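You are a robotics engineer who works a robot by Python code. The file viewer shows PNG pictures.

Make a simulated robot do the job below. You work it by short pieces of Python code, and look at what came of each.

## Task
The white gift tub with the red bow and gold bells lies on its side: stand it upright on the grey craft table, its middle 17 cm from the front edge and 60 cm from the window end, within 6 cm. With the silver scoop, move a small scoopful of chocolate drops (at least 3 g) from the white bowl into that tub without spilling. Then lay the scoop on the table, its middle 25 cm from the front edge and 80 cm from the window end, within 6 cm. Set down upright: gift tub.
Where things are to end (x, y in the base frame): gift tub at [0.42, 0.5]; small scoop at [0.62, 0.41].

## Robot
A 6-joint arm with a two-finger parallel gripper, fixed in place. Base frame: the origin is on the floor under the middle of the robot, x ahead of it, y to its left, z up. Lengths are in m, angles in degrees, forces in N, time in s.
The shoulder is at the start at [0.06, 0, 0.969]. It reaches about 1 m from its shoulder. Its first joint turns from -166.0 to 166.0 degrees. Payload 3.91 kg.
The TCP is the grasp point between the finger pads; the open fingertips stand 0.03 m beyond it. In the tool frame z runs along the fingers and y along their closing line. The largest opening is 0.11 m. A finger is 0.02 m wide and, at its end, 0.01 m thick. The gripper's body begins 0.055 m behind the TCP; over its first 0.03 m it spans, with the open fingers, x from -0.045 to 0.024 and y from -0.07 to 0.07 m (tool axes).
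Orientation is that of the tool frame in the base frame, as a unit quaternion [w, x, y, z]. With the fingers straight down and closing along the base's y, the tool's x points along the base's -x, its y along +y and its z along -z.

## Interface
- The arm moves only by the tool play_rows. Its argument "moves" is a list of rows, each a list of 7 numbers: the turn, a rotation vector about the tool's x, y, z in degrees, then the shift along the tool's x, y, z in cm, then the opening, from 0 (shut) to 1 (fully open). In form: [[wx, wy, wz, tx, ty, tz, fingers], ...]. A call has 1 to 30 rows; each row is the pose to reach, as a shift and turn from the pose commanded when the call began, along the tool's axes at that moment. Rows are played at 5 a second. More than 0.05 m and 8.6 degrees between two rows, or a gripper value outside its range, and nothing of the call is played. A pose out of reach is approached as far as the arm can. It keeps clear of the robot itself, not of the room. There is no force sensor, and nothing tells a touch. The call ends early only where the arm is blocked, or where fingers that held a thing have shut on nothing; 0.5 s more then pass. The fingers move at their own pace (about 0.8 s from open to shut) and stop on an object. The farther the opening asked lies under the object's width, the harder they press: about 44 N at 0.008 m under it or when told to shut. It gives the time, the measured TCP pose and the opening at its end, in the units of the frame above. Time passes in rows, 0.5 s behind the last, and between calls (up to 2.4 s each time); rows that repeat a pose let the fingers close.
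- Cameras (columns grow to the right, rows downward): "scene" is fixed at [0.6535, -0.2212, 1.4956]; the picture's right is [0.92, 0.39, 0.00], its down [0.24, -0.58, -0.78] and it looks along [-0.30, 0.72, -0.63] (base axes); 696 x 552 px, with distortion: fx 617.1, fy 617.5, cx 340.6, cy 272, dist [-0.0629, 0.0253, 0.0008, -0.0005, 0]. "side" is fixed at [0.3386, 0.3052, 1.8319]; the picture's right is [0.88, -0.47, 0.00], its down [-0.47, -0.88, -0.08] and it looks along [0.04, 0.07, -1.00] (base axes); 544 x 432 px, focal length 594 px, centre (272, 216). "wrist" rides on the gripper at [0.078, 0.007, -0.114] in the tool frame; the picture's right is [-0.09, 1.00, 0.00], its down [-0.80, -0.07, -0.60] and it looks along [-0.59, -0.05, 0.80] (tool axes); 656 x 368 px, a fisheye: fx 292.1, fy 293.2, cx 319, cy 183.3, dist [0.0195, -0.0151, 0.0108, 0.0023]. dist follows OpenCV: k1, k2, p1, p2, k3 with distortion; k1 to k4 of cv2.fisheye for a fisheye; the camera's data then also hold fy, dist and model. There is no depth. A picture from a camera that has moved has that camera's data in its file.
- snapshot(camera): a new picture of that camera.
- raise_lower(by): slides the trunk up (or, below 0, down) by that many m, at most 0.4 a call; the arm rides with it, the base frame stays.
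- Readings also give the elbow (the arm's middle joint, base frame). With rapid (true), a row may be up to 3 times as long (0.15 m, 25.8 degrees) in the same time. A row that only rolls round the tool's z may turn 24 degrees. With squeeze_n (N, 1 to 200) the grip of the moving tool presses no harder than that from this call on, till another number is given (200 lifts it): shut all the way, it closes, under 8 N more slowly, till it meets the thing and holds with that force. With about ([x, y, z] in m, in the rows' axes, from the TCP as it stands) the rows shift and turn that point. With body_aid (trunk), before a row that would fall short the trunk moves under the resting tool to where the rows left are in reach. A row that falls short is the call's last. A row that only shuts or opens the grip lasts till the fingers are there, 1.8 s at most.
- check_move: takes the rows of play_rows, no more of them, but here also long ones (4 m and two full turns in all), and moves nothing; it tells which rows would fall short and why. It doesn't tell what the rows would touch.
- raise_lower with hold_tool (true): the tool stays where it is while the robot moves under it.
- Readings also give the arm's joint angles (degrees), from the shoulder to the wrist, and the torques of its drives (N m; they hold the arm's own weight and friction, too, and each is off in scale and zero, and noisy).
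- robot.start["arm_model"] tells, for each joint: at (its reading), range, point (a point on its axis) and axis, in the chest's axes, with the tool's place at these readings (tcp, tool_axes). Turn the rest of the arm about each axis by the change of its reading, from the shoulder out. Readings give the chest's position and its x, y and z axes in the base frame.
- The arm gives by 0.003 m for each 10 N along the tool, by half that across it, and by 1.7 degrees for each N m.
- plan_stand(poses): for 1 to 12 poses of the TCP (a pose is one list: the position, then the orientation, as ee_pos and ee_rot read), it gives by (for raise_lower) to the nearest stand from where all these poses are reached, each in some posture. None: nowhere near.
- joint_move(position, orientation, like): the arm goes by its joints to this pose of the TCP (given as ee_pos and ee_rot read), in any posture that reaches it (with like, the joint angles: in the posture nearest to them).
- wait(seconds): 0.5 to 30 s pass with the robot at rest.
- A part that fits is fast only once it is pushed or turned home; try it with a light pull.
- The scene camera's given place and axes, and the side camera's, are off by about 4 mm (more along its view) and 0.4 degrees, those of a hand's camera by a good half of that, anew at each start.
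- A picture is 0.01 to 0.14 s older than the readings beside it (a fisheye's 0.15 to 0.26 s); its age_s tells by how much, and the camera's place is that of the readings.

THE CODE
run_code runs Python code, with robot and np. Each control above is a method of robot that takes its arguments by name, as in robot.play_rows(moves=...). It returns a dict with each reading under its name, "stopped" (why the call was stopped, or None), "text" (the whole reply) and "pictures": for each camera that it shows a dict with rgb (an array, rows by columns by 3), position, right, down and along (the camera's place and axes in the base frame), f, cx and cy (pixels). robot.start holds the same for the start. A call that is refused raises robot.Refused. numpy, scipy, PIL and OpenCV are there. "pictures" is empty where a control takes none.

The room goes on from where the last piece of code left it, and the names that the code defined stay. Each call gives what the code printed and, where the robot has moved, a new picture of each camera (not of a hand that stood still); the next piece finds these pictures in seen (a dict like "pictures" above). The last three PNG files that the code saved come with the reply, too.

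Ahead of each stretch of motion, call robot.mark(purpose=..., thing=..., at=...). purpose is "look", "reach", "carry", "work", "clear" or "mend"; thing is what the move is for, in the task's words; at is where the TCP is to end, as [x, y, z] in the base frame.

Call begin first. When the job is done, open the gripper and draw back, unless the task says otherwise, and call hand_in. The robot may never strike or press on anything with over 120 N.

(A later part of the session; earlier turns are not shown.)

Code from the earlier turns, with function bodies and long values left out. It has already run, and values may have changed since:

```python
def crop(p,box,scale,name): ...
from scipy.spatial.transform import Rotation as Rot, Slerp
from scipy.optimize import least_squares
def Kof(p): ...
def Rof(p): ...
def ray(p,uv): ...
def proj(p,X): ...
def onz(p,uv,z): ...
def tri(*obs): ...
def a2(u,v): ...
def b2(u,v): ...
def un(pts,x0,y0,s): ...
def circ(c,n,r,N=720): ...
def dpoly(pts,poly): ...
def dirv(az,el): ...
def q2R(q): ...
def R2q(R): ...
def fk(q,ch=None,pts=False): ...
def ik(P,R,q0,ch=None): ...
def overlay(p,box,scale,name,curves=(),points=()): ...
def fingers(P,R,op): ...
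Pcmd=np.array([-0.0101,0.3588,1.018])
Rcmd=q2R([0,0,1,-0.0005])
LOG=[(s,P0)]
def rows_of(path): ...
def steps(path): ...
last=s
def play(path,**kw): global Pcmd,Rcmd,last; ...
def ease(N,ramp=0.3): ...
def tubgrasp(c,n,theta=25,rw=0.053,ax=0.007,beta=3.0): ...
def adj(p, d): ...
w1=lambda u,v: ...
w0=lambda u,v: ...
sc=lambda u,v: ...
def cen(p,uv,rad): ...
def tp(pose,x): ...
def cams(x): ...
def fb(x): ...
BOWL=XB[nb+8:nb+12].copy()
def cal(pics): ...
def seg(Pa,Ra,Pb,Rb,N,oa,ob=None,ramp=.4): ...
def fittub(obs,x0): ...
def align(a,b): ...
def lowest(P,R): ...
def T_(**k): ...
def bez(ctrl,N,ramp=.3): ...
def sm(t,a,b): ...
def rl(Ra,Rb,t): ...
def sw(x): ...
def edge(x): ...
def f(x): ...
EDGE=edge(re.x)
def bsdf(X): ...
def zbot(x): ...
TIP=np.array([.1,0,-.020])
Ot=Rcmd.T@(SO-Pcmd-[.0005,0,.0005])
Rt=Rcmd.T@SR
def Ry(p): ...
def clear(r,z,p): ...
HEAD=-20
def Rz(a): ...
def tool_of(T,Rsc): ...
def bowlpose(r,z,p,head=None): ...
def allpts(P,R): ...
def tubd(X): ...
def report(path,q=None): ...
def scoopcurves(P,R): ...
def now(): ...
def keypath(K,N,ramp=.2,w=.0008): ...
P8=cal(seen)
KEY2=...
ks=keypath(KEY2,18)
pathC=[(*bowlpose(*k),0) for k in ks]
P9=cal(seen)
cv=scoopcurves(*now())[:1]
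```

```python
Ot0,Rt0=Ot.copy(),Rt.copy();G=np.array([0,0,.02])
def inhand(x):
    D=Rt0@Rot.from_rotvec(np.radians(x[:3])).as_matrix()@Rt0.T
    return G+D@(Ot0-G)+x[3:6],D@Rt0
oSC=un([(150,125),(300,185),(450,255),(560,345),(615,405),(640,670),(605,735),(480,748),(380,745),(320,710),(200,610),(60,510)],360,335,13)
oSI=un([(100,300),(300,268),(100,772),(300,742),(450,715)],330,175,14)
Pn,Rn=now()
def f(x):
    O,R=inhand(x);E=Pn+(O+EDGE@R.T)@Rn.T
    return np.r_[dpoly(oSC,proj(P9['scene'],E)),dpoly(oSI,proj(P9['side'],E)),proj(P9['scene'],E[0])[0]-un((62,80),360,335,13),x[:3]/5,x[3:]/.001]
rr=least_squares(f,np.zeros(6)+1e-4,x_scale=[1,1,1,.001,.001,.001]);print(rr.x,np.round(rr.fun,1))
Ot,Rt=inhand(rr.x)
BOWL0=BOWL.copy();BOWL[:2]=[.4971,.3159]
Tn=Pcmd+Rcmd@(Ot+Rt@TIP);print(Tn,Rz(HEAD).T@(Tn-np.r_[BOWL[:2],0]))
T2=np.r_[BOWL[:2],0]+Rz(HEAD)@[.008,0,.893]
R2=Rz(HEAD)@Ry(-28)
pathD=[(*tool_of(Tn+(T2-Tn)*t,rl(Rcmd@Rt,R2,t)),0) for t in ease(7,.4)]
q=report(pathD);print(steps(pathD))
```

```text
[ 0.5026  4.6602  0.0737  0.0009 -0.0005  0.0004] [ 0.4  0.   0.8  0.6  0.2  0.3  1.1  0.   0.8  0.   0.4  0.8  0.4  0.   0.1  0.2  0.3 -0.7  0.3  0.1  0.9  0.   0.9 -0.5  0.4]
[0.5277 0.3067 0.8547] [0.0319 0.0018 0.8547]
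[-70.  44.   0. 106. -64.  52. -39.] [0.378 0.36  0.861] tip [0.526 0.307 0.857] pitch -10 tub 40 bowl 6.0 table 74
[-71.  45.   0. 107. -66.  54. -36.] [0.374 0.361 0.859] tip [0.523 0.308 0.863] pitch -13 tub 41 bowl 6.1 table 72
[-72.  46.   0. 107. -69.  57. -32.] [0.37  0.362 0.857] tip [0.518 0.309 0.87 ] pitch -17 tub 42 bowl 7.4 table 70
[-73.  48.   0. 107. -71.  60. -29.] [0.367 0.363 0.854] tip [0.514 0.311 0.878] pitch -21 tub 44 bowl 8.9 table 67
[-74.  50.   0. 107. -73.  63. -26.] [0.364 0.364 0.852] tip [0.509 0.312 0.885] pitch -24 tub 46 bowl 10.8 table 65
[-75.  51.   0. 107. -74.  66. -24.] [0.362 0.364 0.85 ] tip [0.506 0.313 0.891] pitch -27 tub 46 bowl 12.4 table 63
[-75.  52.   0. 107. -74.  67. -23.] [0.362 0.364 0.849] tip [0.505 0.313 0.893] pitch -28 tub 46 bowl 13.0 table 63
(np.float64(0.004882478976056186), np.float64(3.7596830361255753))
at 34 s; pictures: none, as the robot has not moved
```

```python
T2[2]=.903
pathD=[(*tool_of(Tn+(T2-Tn)*t,rl(Rcmd@Rt,R2,t)),0) for t in ease(7,.4)]
robot.mark(purpose='work',thing='chocolate drops',at=[float(v) for v in pathD[-1][0]])
r=play(pathD)
```

```text
clock: 36.0
ee_pos: [0.3616, 0.3642, 0.8599]
ee_rot: [0.096, 0.841, -0.147, 0.512]
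opening: 0.0153
joint angles: [-75.3, 50.2, 0.0, 107.6, -73.9, 67.0, -24.7]
joint torques: [0.18, -21.99, 0.03, -2.3, -0.63, 1.02, -0.04]
elbow: [0.1348, 0.2896, 1.2839]
joints allow a turn about the tool's z of: [190.0, -140.0]
trunk travel left (down, up): [-0.384, 0.156]
chest position: [-0.0, 0.0017, 0.9689]
chest axes: [[1.0, 0.0, -0.0001], [0.0, 1.0, -0.0018], [0.0001, 0.0018, 1.0]]
stopped None err mm [-0.1552  0.0168  0.6669] deg [-0.2565 -0.0294  0.1065]
at 36 s; pictures: scene, wrist, side
```

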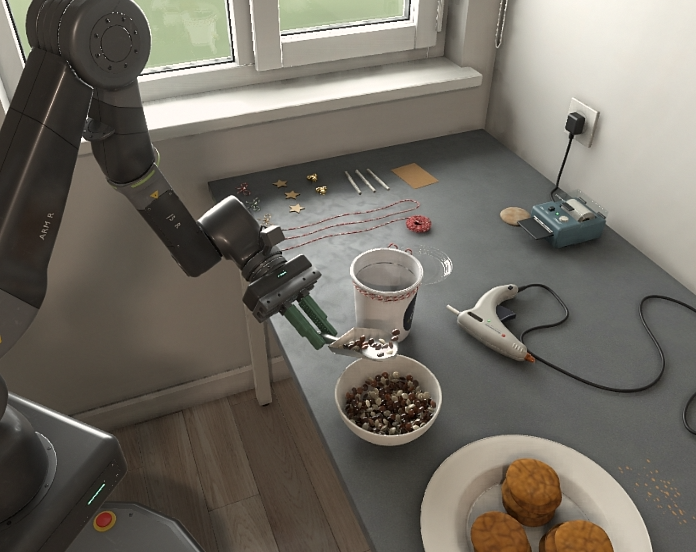

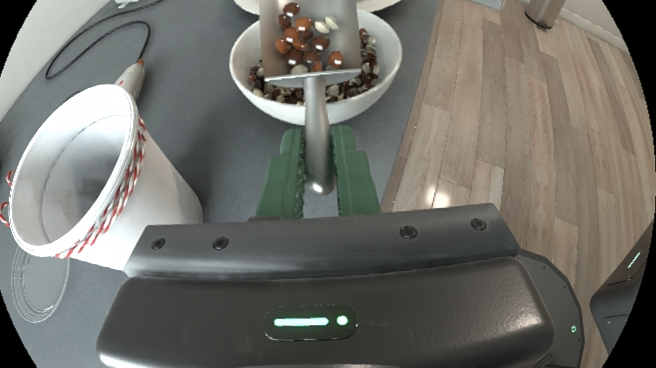

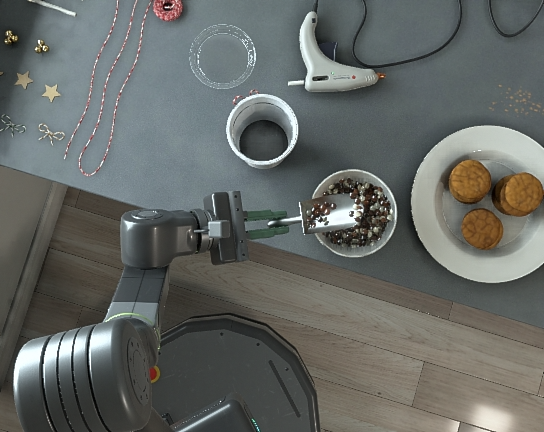

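```python
LOG.append((last,dict(seen)))
def snap(): return cal({c:robot.snapshot(camera=c)['pictures'][c] for c in ('scene','side','wrist')})
P10=snap()
cv=scoopcurves(*now())[:1]
crop(P10['scene'],(320,310,420,380),12,'a.png')
overlay(P10['side'],(290,175,390,245),12,'b.png',cv)
crop(P10['wrist'],(240,0,380,100),8,'c.png')
```

```text
at 36 s; pictures: a.png, b.png, c.png
```

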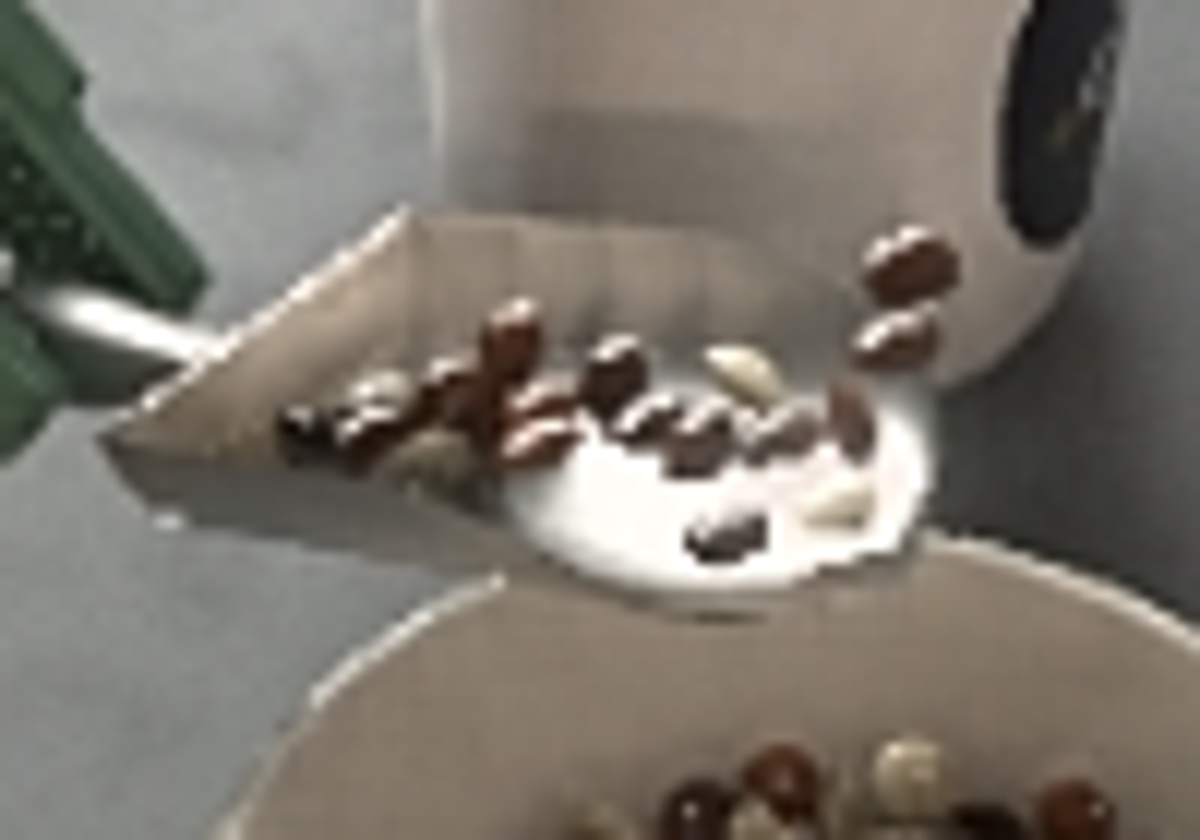

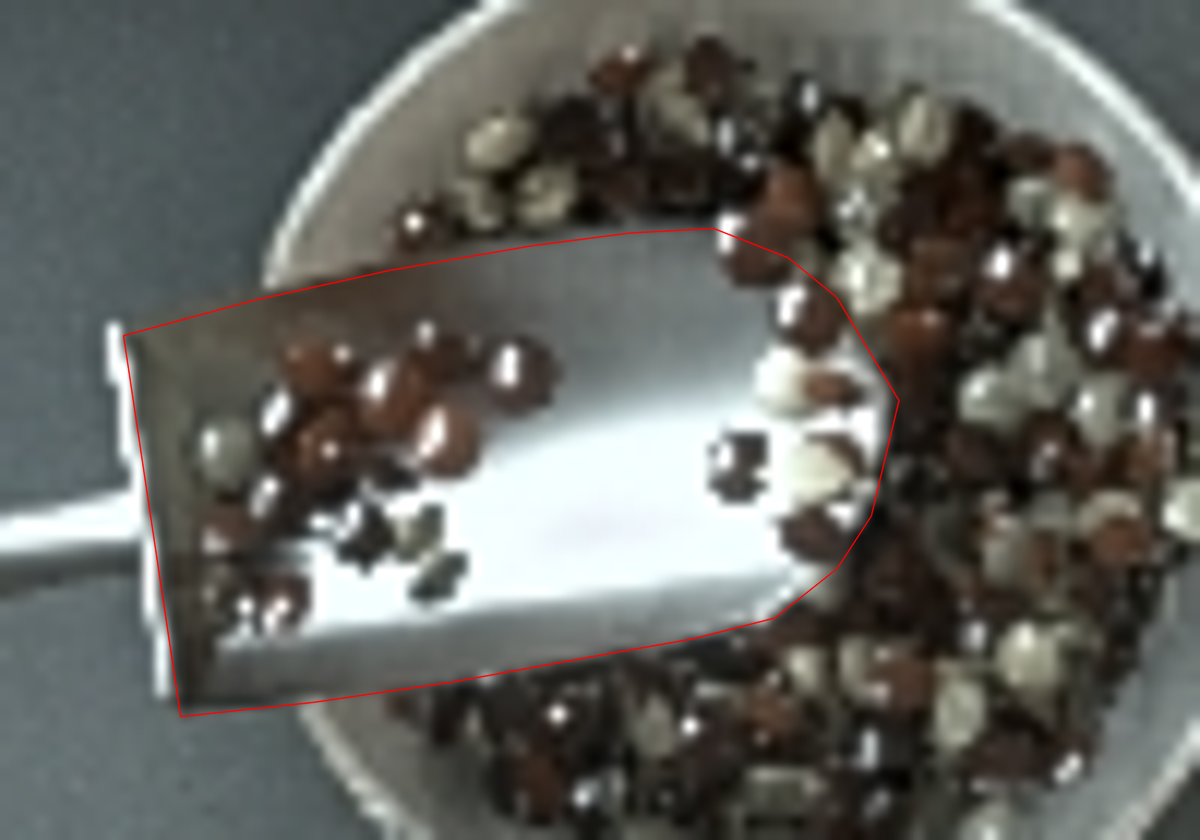

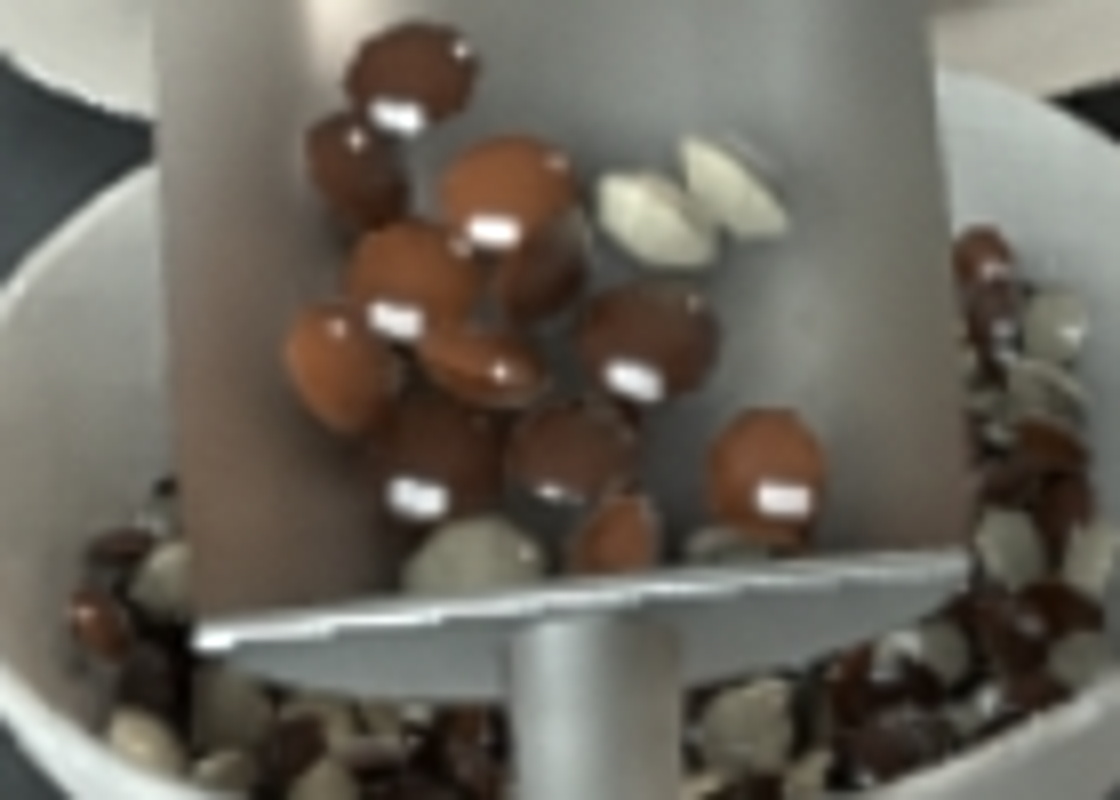

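```python
TC=np.array([.4235,.506,.882])
def tubT(r,z): return np.r_[TC[:2],0]+Rz(HEAD)@[r,0,z]
Tn=Pcmd+Rcmd@(Ot+Rt@TIP);T3=tubT(.010,.918)
pts,ts=bez([Tn,Tn+[-.008,.015,.04],[.462,.41,.962],T3+[.003,-.015,.025],T3],19,.35)
pathE=[(*tool_of(T,Rz(HEAD)@Ry(-28+19*sm(t,0,1.15)/sm(1,0,1.15))),0) for T,t in zip(pts,ts)]
q=report(pathE);print(steps(pathE))
KEY3=[(.010,.918,-9),(.010,.900,3),(.009,.885,16),(.007,.870,32),(.004,.860,48),(.002,.856,62)]
pathF=[(*tool_of(tubT(r_,z_),Rz(HEAD)@Ry(p_)),0) for r_,z_,p_ in keypath(KEY3,19,.2)]
q=report(pathF,q)
```

```text
[-75.  50.   0. 107. -73.  67. -25.] [0.361 0.365 0.861] tip [0.504 0.314 0.905] pitch -28 tub 47 bowl 24.7 table 74
[-76.  50.   0. 107. -73.  67. -26.] [0.36  0.367 0.866] tip [0.503 0.316 0.91 ] pitch -28 tub 48 bowl 30.1 table 80
[-76.  49.   0. 106. -72.  68. -27.] [0.358 0.372 0.874] tip [0.501 0.321 0.917] pitch -28 tub 49 bowl 38.7 table 88
[-77.  48.   0. 105. -70.  69. -30.] [0.354 0.379 0.884] tip [0.498 0.328 0.926] pitch -27 tub 53 bowl 49.8 table 98
[-78.  47.   0. 103. -68.  70. -32.] [0.349 0.389 0.895] tip [0.493 0.338 0.935] pitch -27 tub 57 bowl 62.5 table 108
[-79.  46.   0. 101. -65.  70. -35.] [0.343 0.402 0.905] tip [0.487 0.351 0.942] pitch -26 tub 50 bowl 76.0 table 119
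[-80.  46.   0.  98. -63.  71. -38.] [0.336 0.417 0.914] tip [0.482 0.365 0.947] pitch -24 tub 43 bowl 88.4 table 127
[-81.  45.   0.  95. -60.  72. -41.] [0.329 0.432 0.921] tip [0.475 0.38  0.95 ] pitch -23 tub 39 bowl 99.3 table 135
[-82.  45.   0.  92. -57.  73. -44.] [0.323 0.447 0.928] tip [0.47  0.395 0.952] pitch -21 tub 37 bowl 108.8 table 141
[-83.  46.   0.  89. -55.  74. -46.] [0.316 0.463 0.933] tip [0.464 0.41  0.952] pitch -19 tub 36 bowl 116.8 table 146
[-84.  46.   0.  86. -52.  74. -49.] [0.31  0.478 0.937] tip [0.458 0.425 0.952] pitch -17 tub 37 bowl 123.4 table 151
[-84.  47.   0.  83. -50.  75. -51.] [0.304 0.494 0.941] tip [0.452 0.441 0.95 ] pitch -15 tub 38 bowl 129.4 table 154
[-85.  47.   0.  80. -48.  76. -53.] [0.298 0.509 0.942] tip [0.447 0.456 0.947] pitch -14 tub 38 bowl 135.7 table 156
[-85.  49.   0.  76. -46.  77. -55.] [0.294 0.523 0.942] tip [0.442 0.47  0.943] pitch -12 tub 37 bowl 141.1 table 155
[-86.  50.   0.  74. -45.  77. -56.] [0.29  0.536 0.94 ] tip [0.438 0.482 0.937] pitch -11 tub 34 bowl 145.2 table 152
[-86.  51.   0.  72. -44.  77. -56.] [0.287 0.545 0.936] tip [0.436 0.492 0.93 ] pitch -10 tub 29 bowl 147.6 table 148
[-86.  52.   0.  71. -43.  77. -57.] [0.285 0.551 0.931] tip [0.434 0.498 0.924] pitch -9 tub 25 bowl 148.2 table 143
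[-86.  52.   0.  70. -43.  77. -57.] [0.285 0.555 0.927] tip [0.433 0.502 0.92 ] pitch -9 tub 21 bowl 148.1 table 139
[-86.  52.   0.  70. -43.  77. -57.] [0.284 0.556 0.926] tip [0.433 0.503 0.918] pitch -9 tub 20 bowl 147.9 table 138
(np.float64(0.01827678796518563), np.float64(1.8324233816798272))
[-86.  52.   0.  70. -42.  77. -57.] [0.284 0.556 0.927] tip [0.433 0.503 0.917] pitch -8 tub 19 bowl 147.3 table 138
[-85.  52.   0.  70. -41.  77. -58.] [0.285 0.555 0.928] tip [0.433 0.503 0.914] pitch -7 tub 19 bowl 145.8 table 138
[-85.  51.   0.  69. -38.  76. -60.] [0.286 0.555 0.931] tip [0.433 0.503 0.91 ] pitch -4 tub 18 bowl 143.5 table 138
[-84.  50.   0.  69. -36.  75. -62.] [0.287 0.555 0.935] tip [0.433 0.503 0.905] pitch -1 tub 17 bowl 140.8 table 139
[-83.  49.   0.  68. -33.  74. -65.] [0.289 0.554 0.94 ] tip [0.433 0.503 0.901] pitch 2 tub 14 bowl 138.2 table 137
[-82.  48.   0.  68. -29.  74. -67.] [0.291 0.553 0.945] tip [0.433 0.503 0.896] pitch 6 tub 11 bowl 135.8 table 134
[-81.  47.   0.  67. -25.  74. -70.] [0.294 0.552 0.95 ] tip [0.433 0.503 0.892] pitch 10 tub 8 bowl 133.5 table 130
[-79.  46.   0.  66. -22.  74. -74.] [0.298 0.551 0.956] tip [0.432 0.503 0.888] pitch 14 tub 4 bowl 131.5 table 127
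[-78.  45.   0.  65. -17.  74. -77.] [0.302 0.549 0.961] tip [0.432 0.503 0.883] pitch 18 tub 0 bowl 129.5 table 123
[-76.  45.   0.  63. -13.  74. -80.] [0.308 0.547 0.967] tip [0.431 0.503 0.879] pitch 22 tub -3 bowl 127.7 table 119
[-74.  44.   0.  62.  -9.  75. -84.] [0.314 0.545 0.972] tip [0.431 0.503 0.875] pitch 26 tub -8 bowl 126.1 table 115
[-72.  44.   0.  60.  -4.  76. -87.] [0.321 0.542 0.978] tip [0.43  0.504 0.871] pitch 31 tub -11 bowl 124.5 table 111
[-69.  44.   0.  59.   1.  78. -91.] [0.329 0.54  0.984] tip [0.43  0.504 0.867] pitch 35 tub -15 bowl 123.1 table 108
[-67.  44.   0.  57.   6.  80. -94.] [0.338 0.536 0.989] tip [0.429 0.504 0.864] pitch 41 tub -18 bowl 122.0 table 104
[-64.  44.   0.  54.  11.  83. -98.] [0.348 0.532 0.995] tip [0.428 0.505 0.861] pitch 46 tub -21 bowl 121.1 table 101
[ -61.   45.    0.   52.   17.   87. -101.] [0.36  0.528 1.   ] tip [0.427 0.505 0.859] pitch 52 tub -24 bowl 120.1 table 99
[ -58.   46.    0.   49.   22.   90. -104.] [0.372 0.524 1.004] tip [0.426 0.505 0.857] pitch 57 tub -25 bowl 119.1 table 97
[ -56.   47.    0.   47.   25.   92. -105.] [0.381 0.521 1.007] tip [0.426 0.505 0.856] pitch 61 tub -26 bowl 118.5 table 97
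[ -55.   48.    0.   47.   26.   93. -105.] [0.384 0.519 1.008] tip [0.425 0.505 0.856] pitch 62 tub -26 bowl 118.3 table 96
at 36 s; pictures: none, as the robot has not moved
```

```python
def tubd(X):
    rr=np.abs(np.linalg.norm(X[:,:2]-TC[:2],axis=1)-np.interp(X[:,2],[.76,.87],[.045,.0555]))-.0035;zz=X[:,2]-TC[2]
    return (np.hypot(np.maximum(rr,0),np.maximum(zz,0))+np.minimum(np.maximum(rr,zz),0)).min()
print([round(tubd(allpts(P,R))*1000) for P,R,_ in pathF])
ck=robot.check_move(moves=rows_of(pathE))['text'];print(ck)
if 'every row' in ck:
    robot.mark(purpose='carry',thing='chocolate drops',at=[float(v) for v in pathE[-1][0]])
    r=play(pathE)
```

```text
[19, 19, 18, 17, 16, 15, 15, 15, 14, 14, 15, 16, 17, 18, 21, 24, 26, 26, 25]
every row is in reach
clock: 40.3
ee_pos: [0.2838, 0.5558, 0.9266]
ee_rot: [0.068, 0.914, -0.163, 0.365]
opening: 0.0152
joint angles: [-85.8, 51.9, 0.0, 70.5, -42.9, 77.0, -56.6]
joint torques: [0.26, -26.92, 0.05, -6.83, -1.32, 0.35, -0.09]
elbow: [0.0833, 0.3045, 1.2739]
joints allow a turn about the tool's z of: [230.0, -110.0]
trunk travel left (down, up): [-0.384, 0.156]
chest position: [0.0006, 0.0032, 0.9697]
chest axes: [[1.0, 0.0, 0.0002], [0.0, 1.0, -0.0022], [-0.0002, 0.0022, 1.0]]
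stopped None err mm [-0.611   0.154   0.5949] deg [ 0.1866  0.004  -0.1746]
at 40 s; pictures: scene, wrist, side
```

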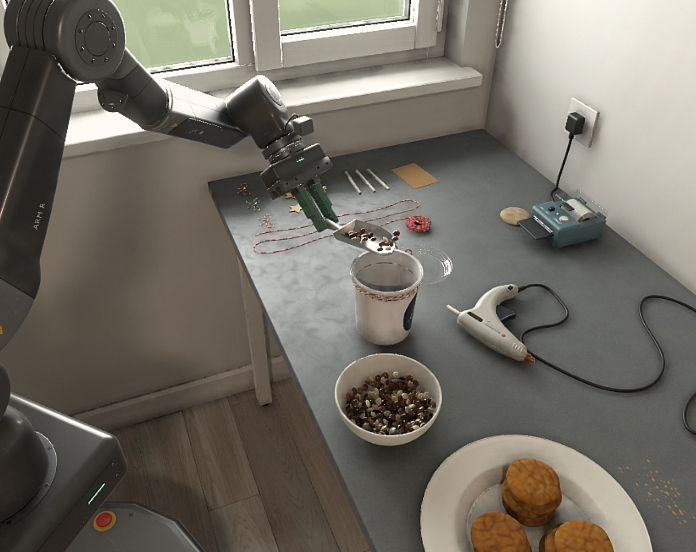

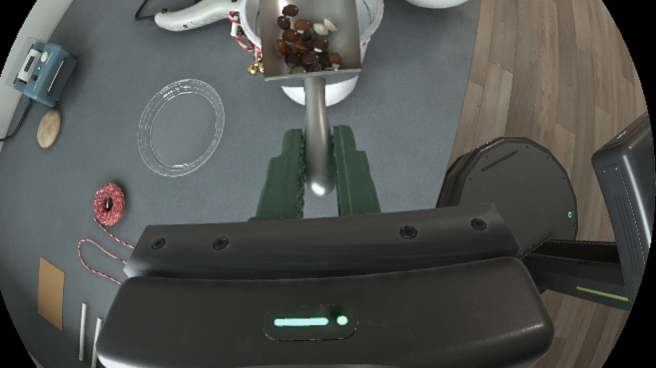

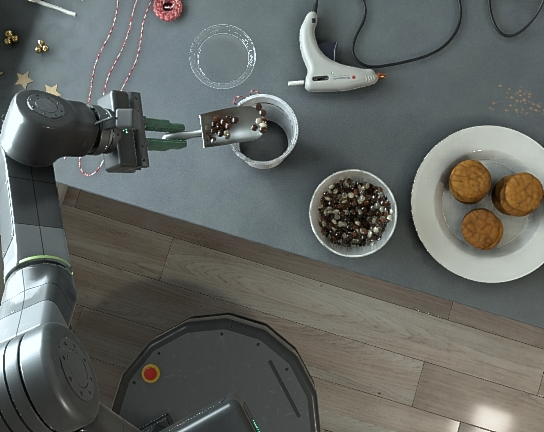

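```python
LOG.append((last,dict(seen)))
pathF=[(P+[0,-.002,0],R,0) for P,R,_ in pathF];print(steps(pathF))
robot.mark(purpose='work',thing='chocolate drops',at=[float(v) for v in pathF[-1][0]])
r=play(pathF)
P11=snap()
crop(P11['scene'],(320,185,450,355),6,'a.png')
```

```text
(np.float64(0.013849929622061805), np.float64(5.686908108594882))
clock: 44.6
ee_pos: [0.3867, 0.5165, 1.0075]
ee_rot: [-0.038, 0.957, -0.164, -0.235]
opening: 0.0153
joint angles: [-54.7, 47.1, 0.0, 47.5, 26.3, 93.2, -106.2]
joint torques: [-0.45, -26.76, 0.11, -8.59, -0.49, 0.05, -0.03]
elbow: [0.2224, 0.2269, 1.2995]
joints allow a turn about the tool's z of: [270.0, -60.0]
trunk travel left (down, up): [-0.384, 0.156]
chest position: [0.0004, 0.0028, 0.9691]
chest axes: [[1.0, 0.0, -0.0008], [0.0, 1.0, -0.0019], [0.0008, 0.0019, 1.0]]
stopped None err mm [ 2.7624 -0.9213 -0.1963] deg [0.1341 0.1749 0.2151]
at 45 s; pictures: scene, wrist, side, a.png
```

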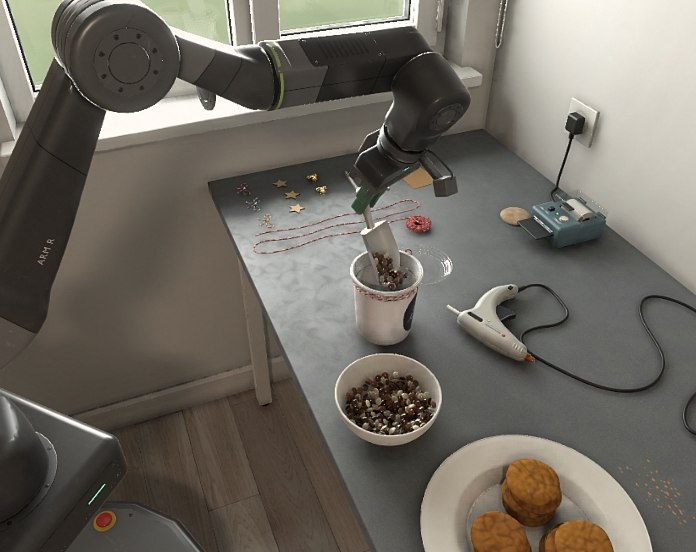

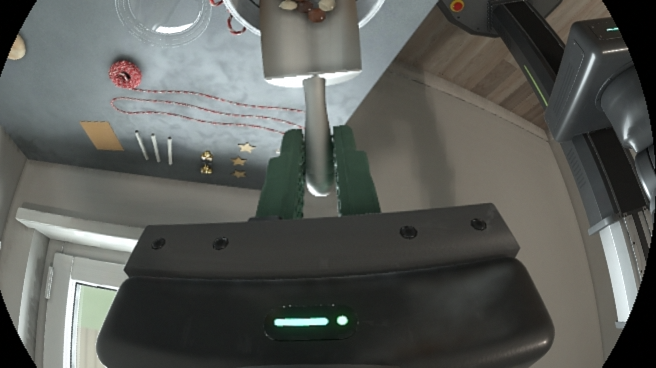

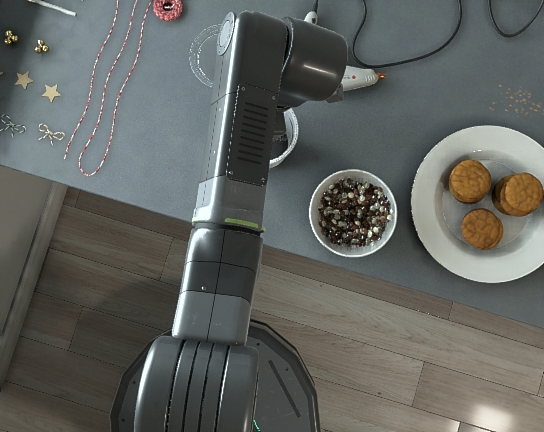

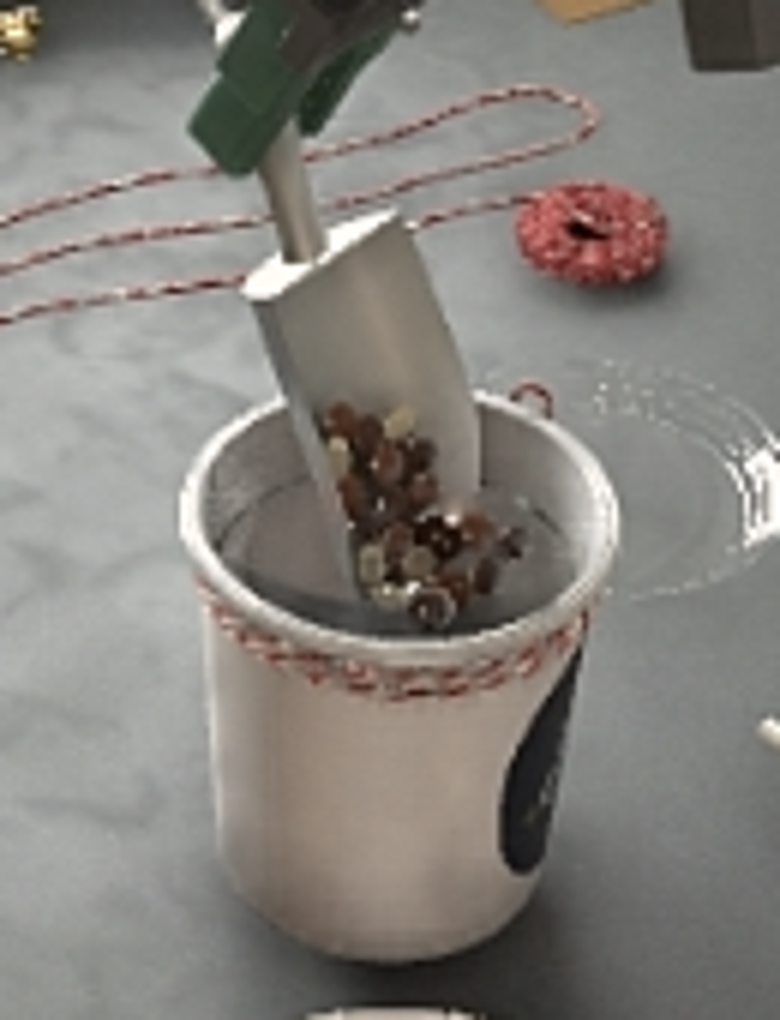

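```python
rs=robot.snapshot(camera='scene');print(rs['text'])
P12=snap()
crop(P12['scene'],(340,205,440,310),10,'a.png')
overlay(P12['scene'],(340,205,440,310),10,'b.png',scoopcurves(*now()))
```

```text
taken
at 45 s; pictures: a.png, b.png
```

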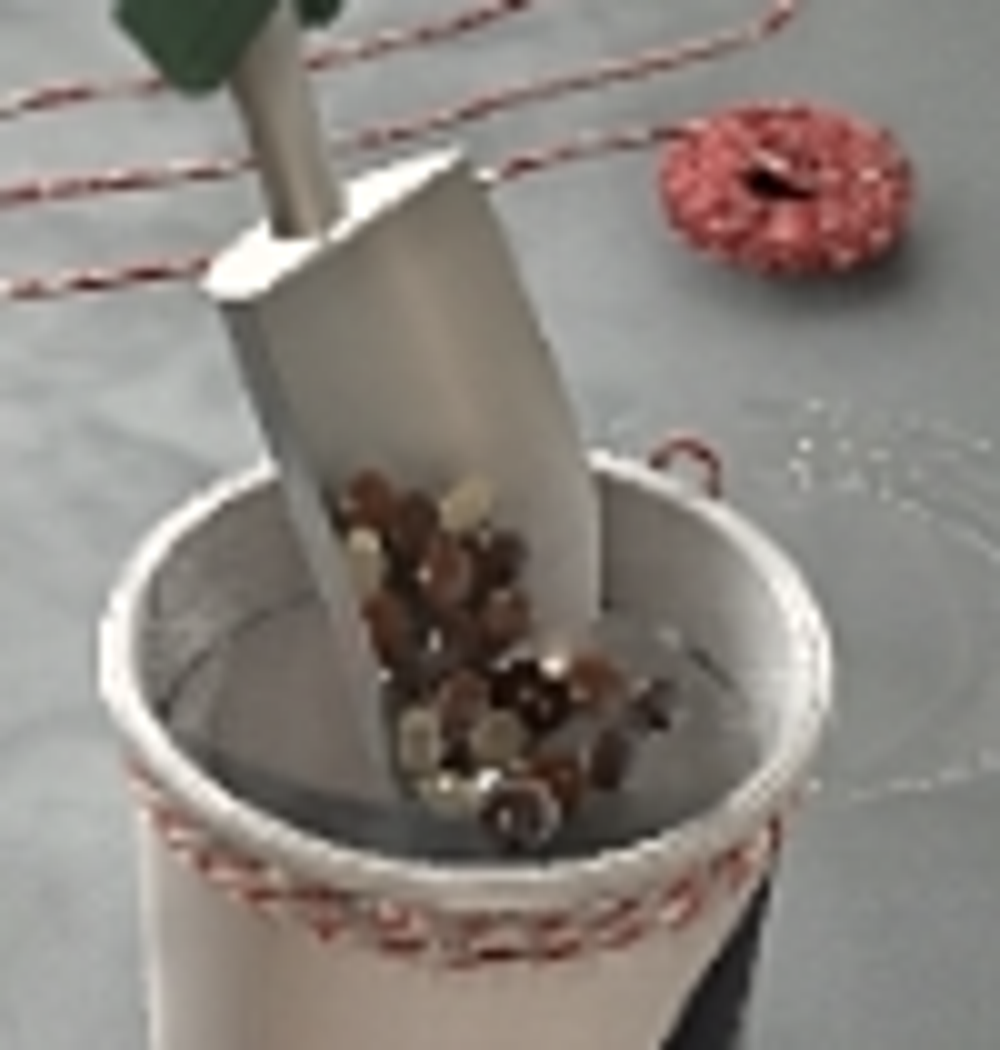

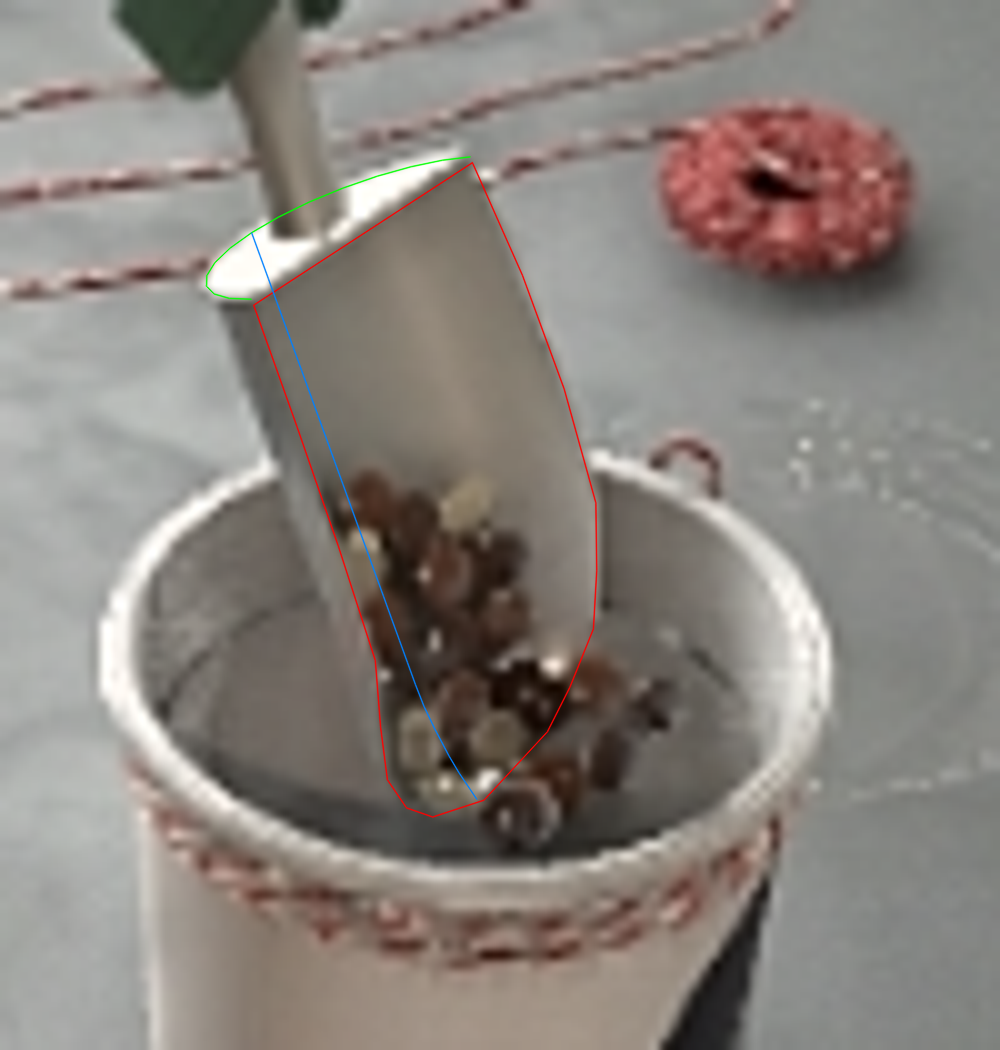

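```python
Tn=Pcmd+Rcmd@(Ot+Rt@TIP);T4=tubT(-.008,.852)+[0,-.002,0]
pathG=[(*tool_of(Tn+(T4-Tn)*t,Rz(HEAD-10*t)@Ry(62+26*t)),0) for t in ease(6,.3)]
q=report(pathG);print(steps(pathG))
report([(*tool_of(T4,Rz(-35)@Ry(p)),0) for p in (95,105,115)],q)
ck=robot.check_move(moves=rows_of(pathG))['text'];print(ck)
if 'every row' in ck and min(tubd(allpts(P,R)) for P,R,_ in pathG)>.01:
    robot.mark(purpose='work',thing='chocolate drops',at=[float(v) for v in pathG[-1][0]])
    r=play(pathG)
    P13=snap();crop(P13['scene'],(340,205,440,310),10,'a.png')
```

```text
[ -54.   48.    0.   46.   28.   94. -106.] [0.389 0.516 1.009] tip [0.425 0.504 0.856] pitch 64 tub 23 bowl 116.8 table 96
[ -51.   49.    0.   44.   33.   97. -106.] [0.401 0.513 1.011] tip [0.423 0.504 0.855] pitch 69 tub 23 bowl 117.0 table 95
[ -48.   51.    0.   43.   39.   98. -105.] [0.413 0.508 1.012] tip [0.421 0.505 0.854] pitch 75 tub 23 bowl 117.1 table 95
[ -45.   52.    0.   42.   44.  100. -105.] [0.424 0.502 1.011] tip [0.419 0.506 0.853] pitch 81 tub 22 bowl 117.2 table 94
[ -43.   53.    0.   42.   49.  101. -106.] [0.435 0.495 1.009] tip [0.417 0.506 0.852] pitch 86 tub 21 bowl 117.2 table 93
[ -42.   53.    0.   42.   51.  101. -106.] [0.439 0.492 1.008] tip [0.416 0.507 0.852] pitch 88 tub 21 bowl 117.1 table 93
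(np.float64(0.013131758404625861), np.float64(5.936996405999146))
[ -38.   54.    0.   45.   58.  101. -106.] [0.453 0.48  1.003] tip [0.416 0.507 0.852] pitch 85 tub 18 bowl 115.4 table 93
[ -34.   59.    0.   42.   66.  106. -108.] [0.474 0.465 0.993] tip [0.416 0.507 0.852] pitch 75 tub 14 bowl 104.1 table 92
[ -31.   64.    0.   40.   74.  111. -108.] [0.493 0.452 0.978] tip [0.416 0.507 0.852] pitch 65 tub 9 bowl 69.0 table 92
every row is in reach
clock: 47.0
ee_pos: [0.4397, 0.4924, 1.0097]
ee_rot: [-0.113, 0.864, -0.229, -0.435]
opening: 0.0153
joint angles: [-41.7, 53.0, 0.0, 42.5, 50.8, 101.6, -105.8]
joint torques: [-0.22, -28.73, -0.05, -8.26, 0.24, 0.22, -0.04]
elbow: [0.2938, 0.208, 1.2683]
joints allow a turn about the tool's z of: [270.0, -60.0]
trunk travel left (down, up): [-0.384, 0.156]
chest position: [0.0008, 0.0026, 0.9691]
chest axes: [[1.0, 0.0, -0.0013], [0.0, 1.0, -0.0016], [0.0013, 0.0016, 1.0]]
stopped None err mm [0.6543 0.0409 2.1701] deg [-0.0771  0.0986 -0.0709]
at 48 s; pictures: scene, wrist, side, a.png
```

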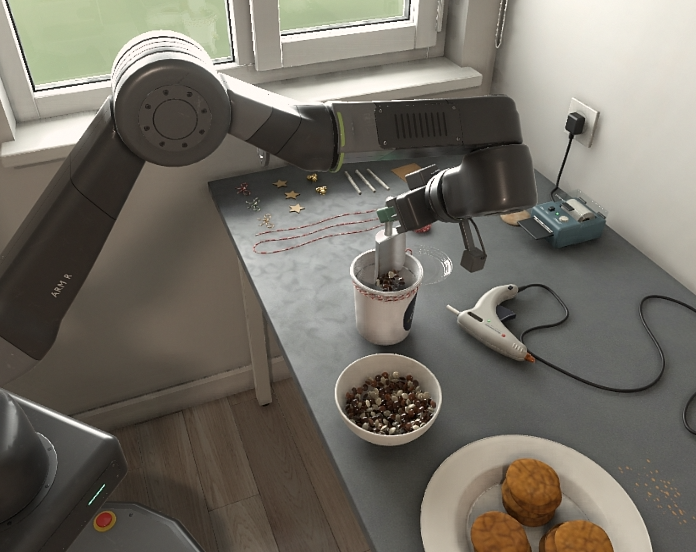

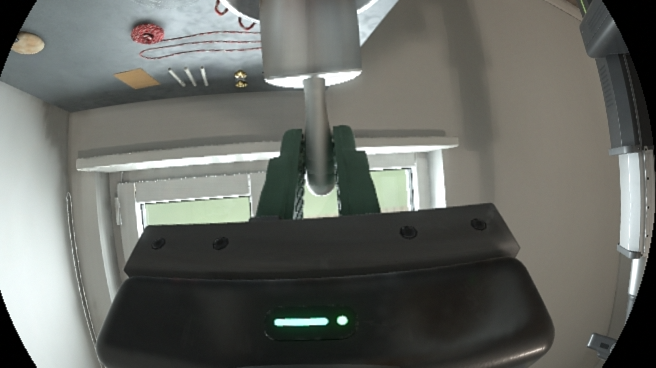

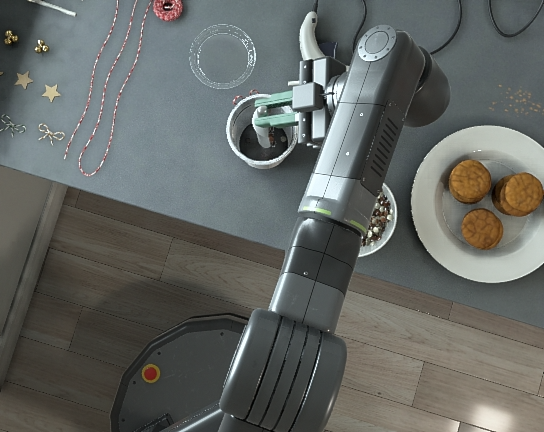

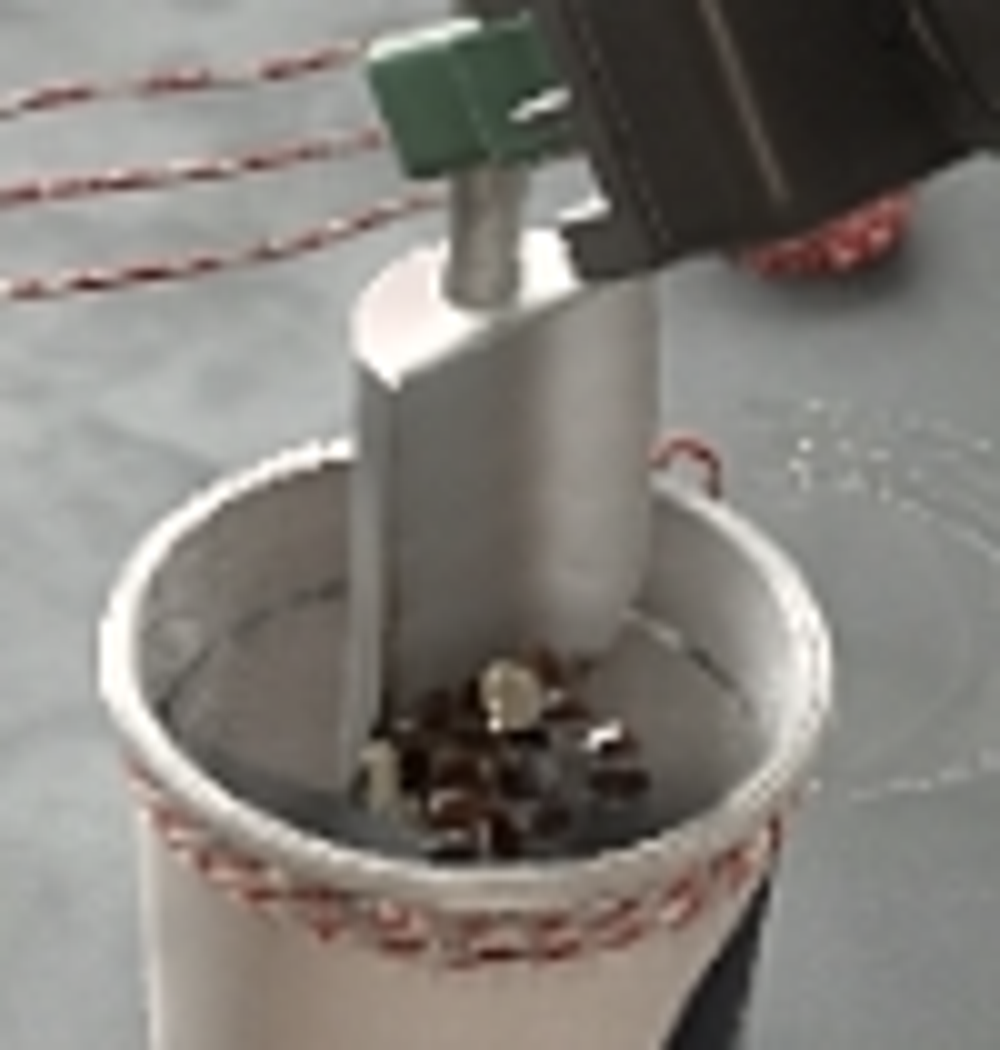

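```python
LOG.append((last,dict(seen)))
crop(P13['side'],(220,88,305,173),12,'a.png')
overlay(P13['side'],(220,88,305,173),12,'b.png',scoopcurves(*now()))
overlay(P13['scene'],(360,250,420,300),18,'c.png',scoopcurves(*now()))
# where the nose drops lay, in the scoop's frame, before the carry
r10=LOG[-3][0];print(r10['clock'])
Pa,Ra=np.array(r10['ee_pos']),q2R(r10['ee_rot'])
for a,b in [((910,268),(752,250)),((897,337),(810,318)),((852,420),(830,385)),((838,500),(818,470)),((727,535),(812,535)),((742,372),(785,382)),((655,422),(737,465)),((612,372),(522,374)),((540,443),(447,437))]:
    X,e=tri((P10['scene'],un(a,320,310,12)),(P10['side'],un(b,290,175,12)));print(Rt.T@(Ra.T@(X-Pa)-Ot),e)
```

```text
36.0
[0.0922 0.0206 0.0056] [array([-0.2,  0.1]), array([ 0.1, -0.1])]
[0.0976 0.0109 0.0032] [array([-0.2,  0.1]), array([ 0.1, -0.1])]
[ 0.0968  0.0021 -0.0021] [array([0.1, 0. ]), array([-0.1,  0.1])]
[ 0.0937 -0.0055 -0.0085] [array([-2.6,  0.4]), array([ 1.3, -1.8])]
[ 0.0902 -0.0156 -0.0067] [array([-0.6,  0.1]), array([ 0.3, -0.4])]
[0.0905 0.0001 0.0053] [array([ 3.1, -0.4]), array([-1.6,  2.2])]
[ 0.0822 -0.0084  0.0029] [array([ 2.4, -0.3]), array([-1.2,  1.7])]
[ 0.0523  0.0099 -0.0055] [array([ 1.5, -0.2]), array([-0.8,  1.1])]
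[ 0.038   0.0053 -0.0142] [array([0.3, 0. ]), array([-0.2,  0.2])]
at 48 s; pictures: a.png, b.png, c.png
```

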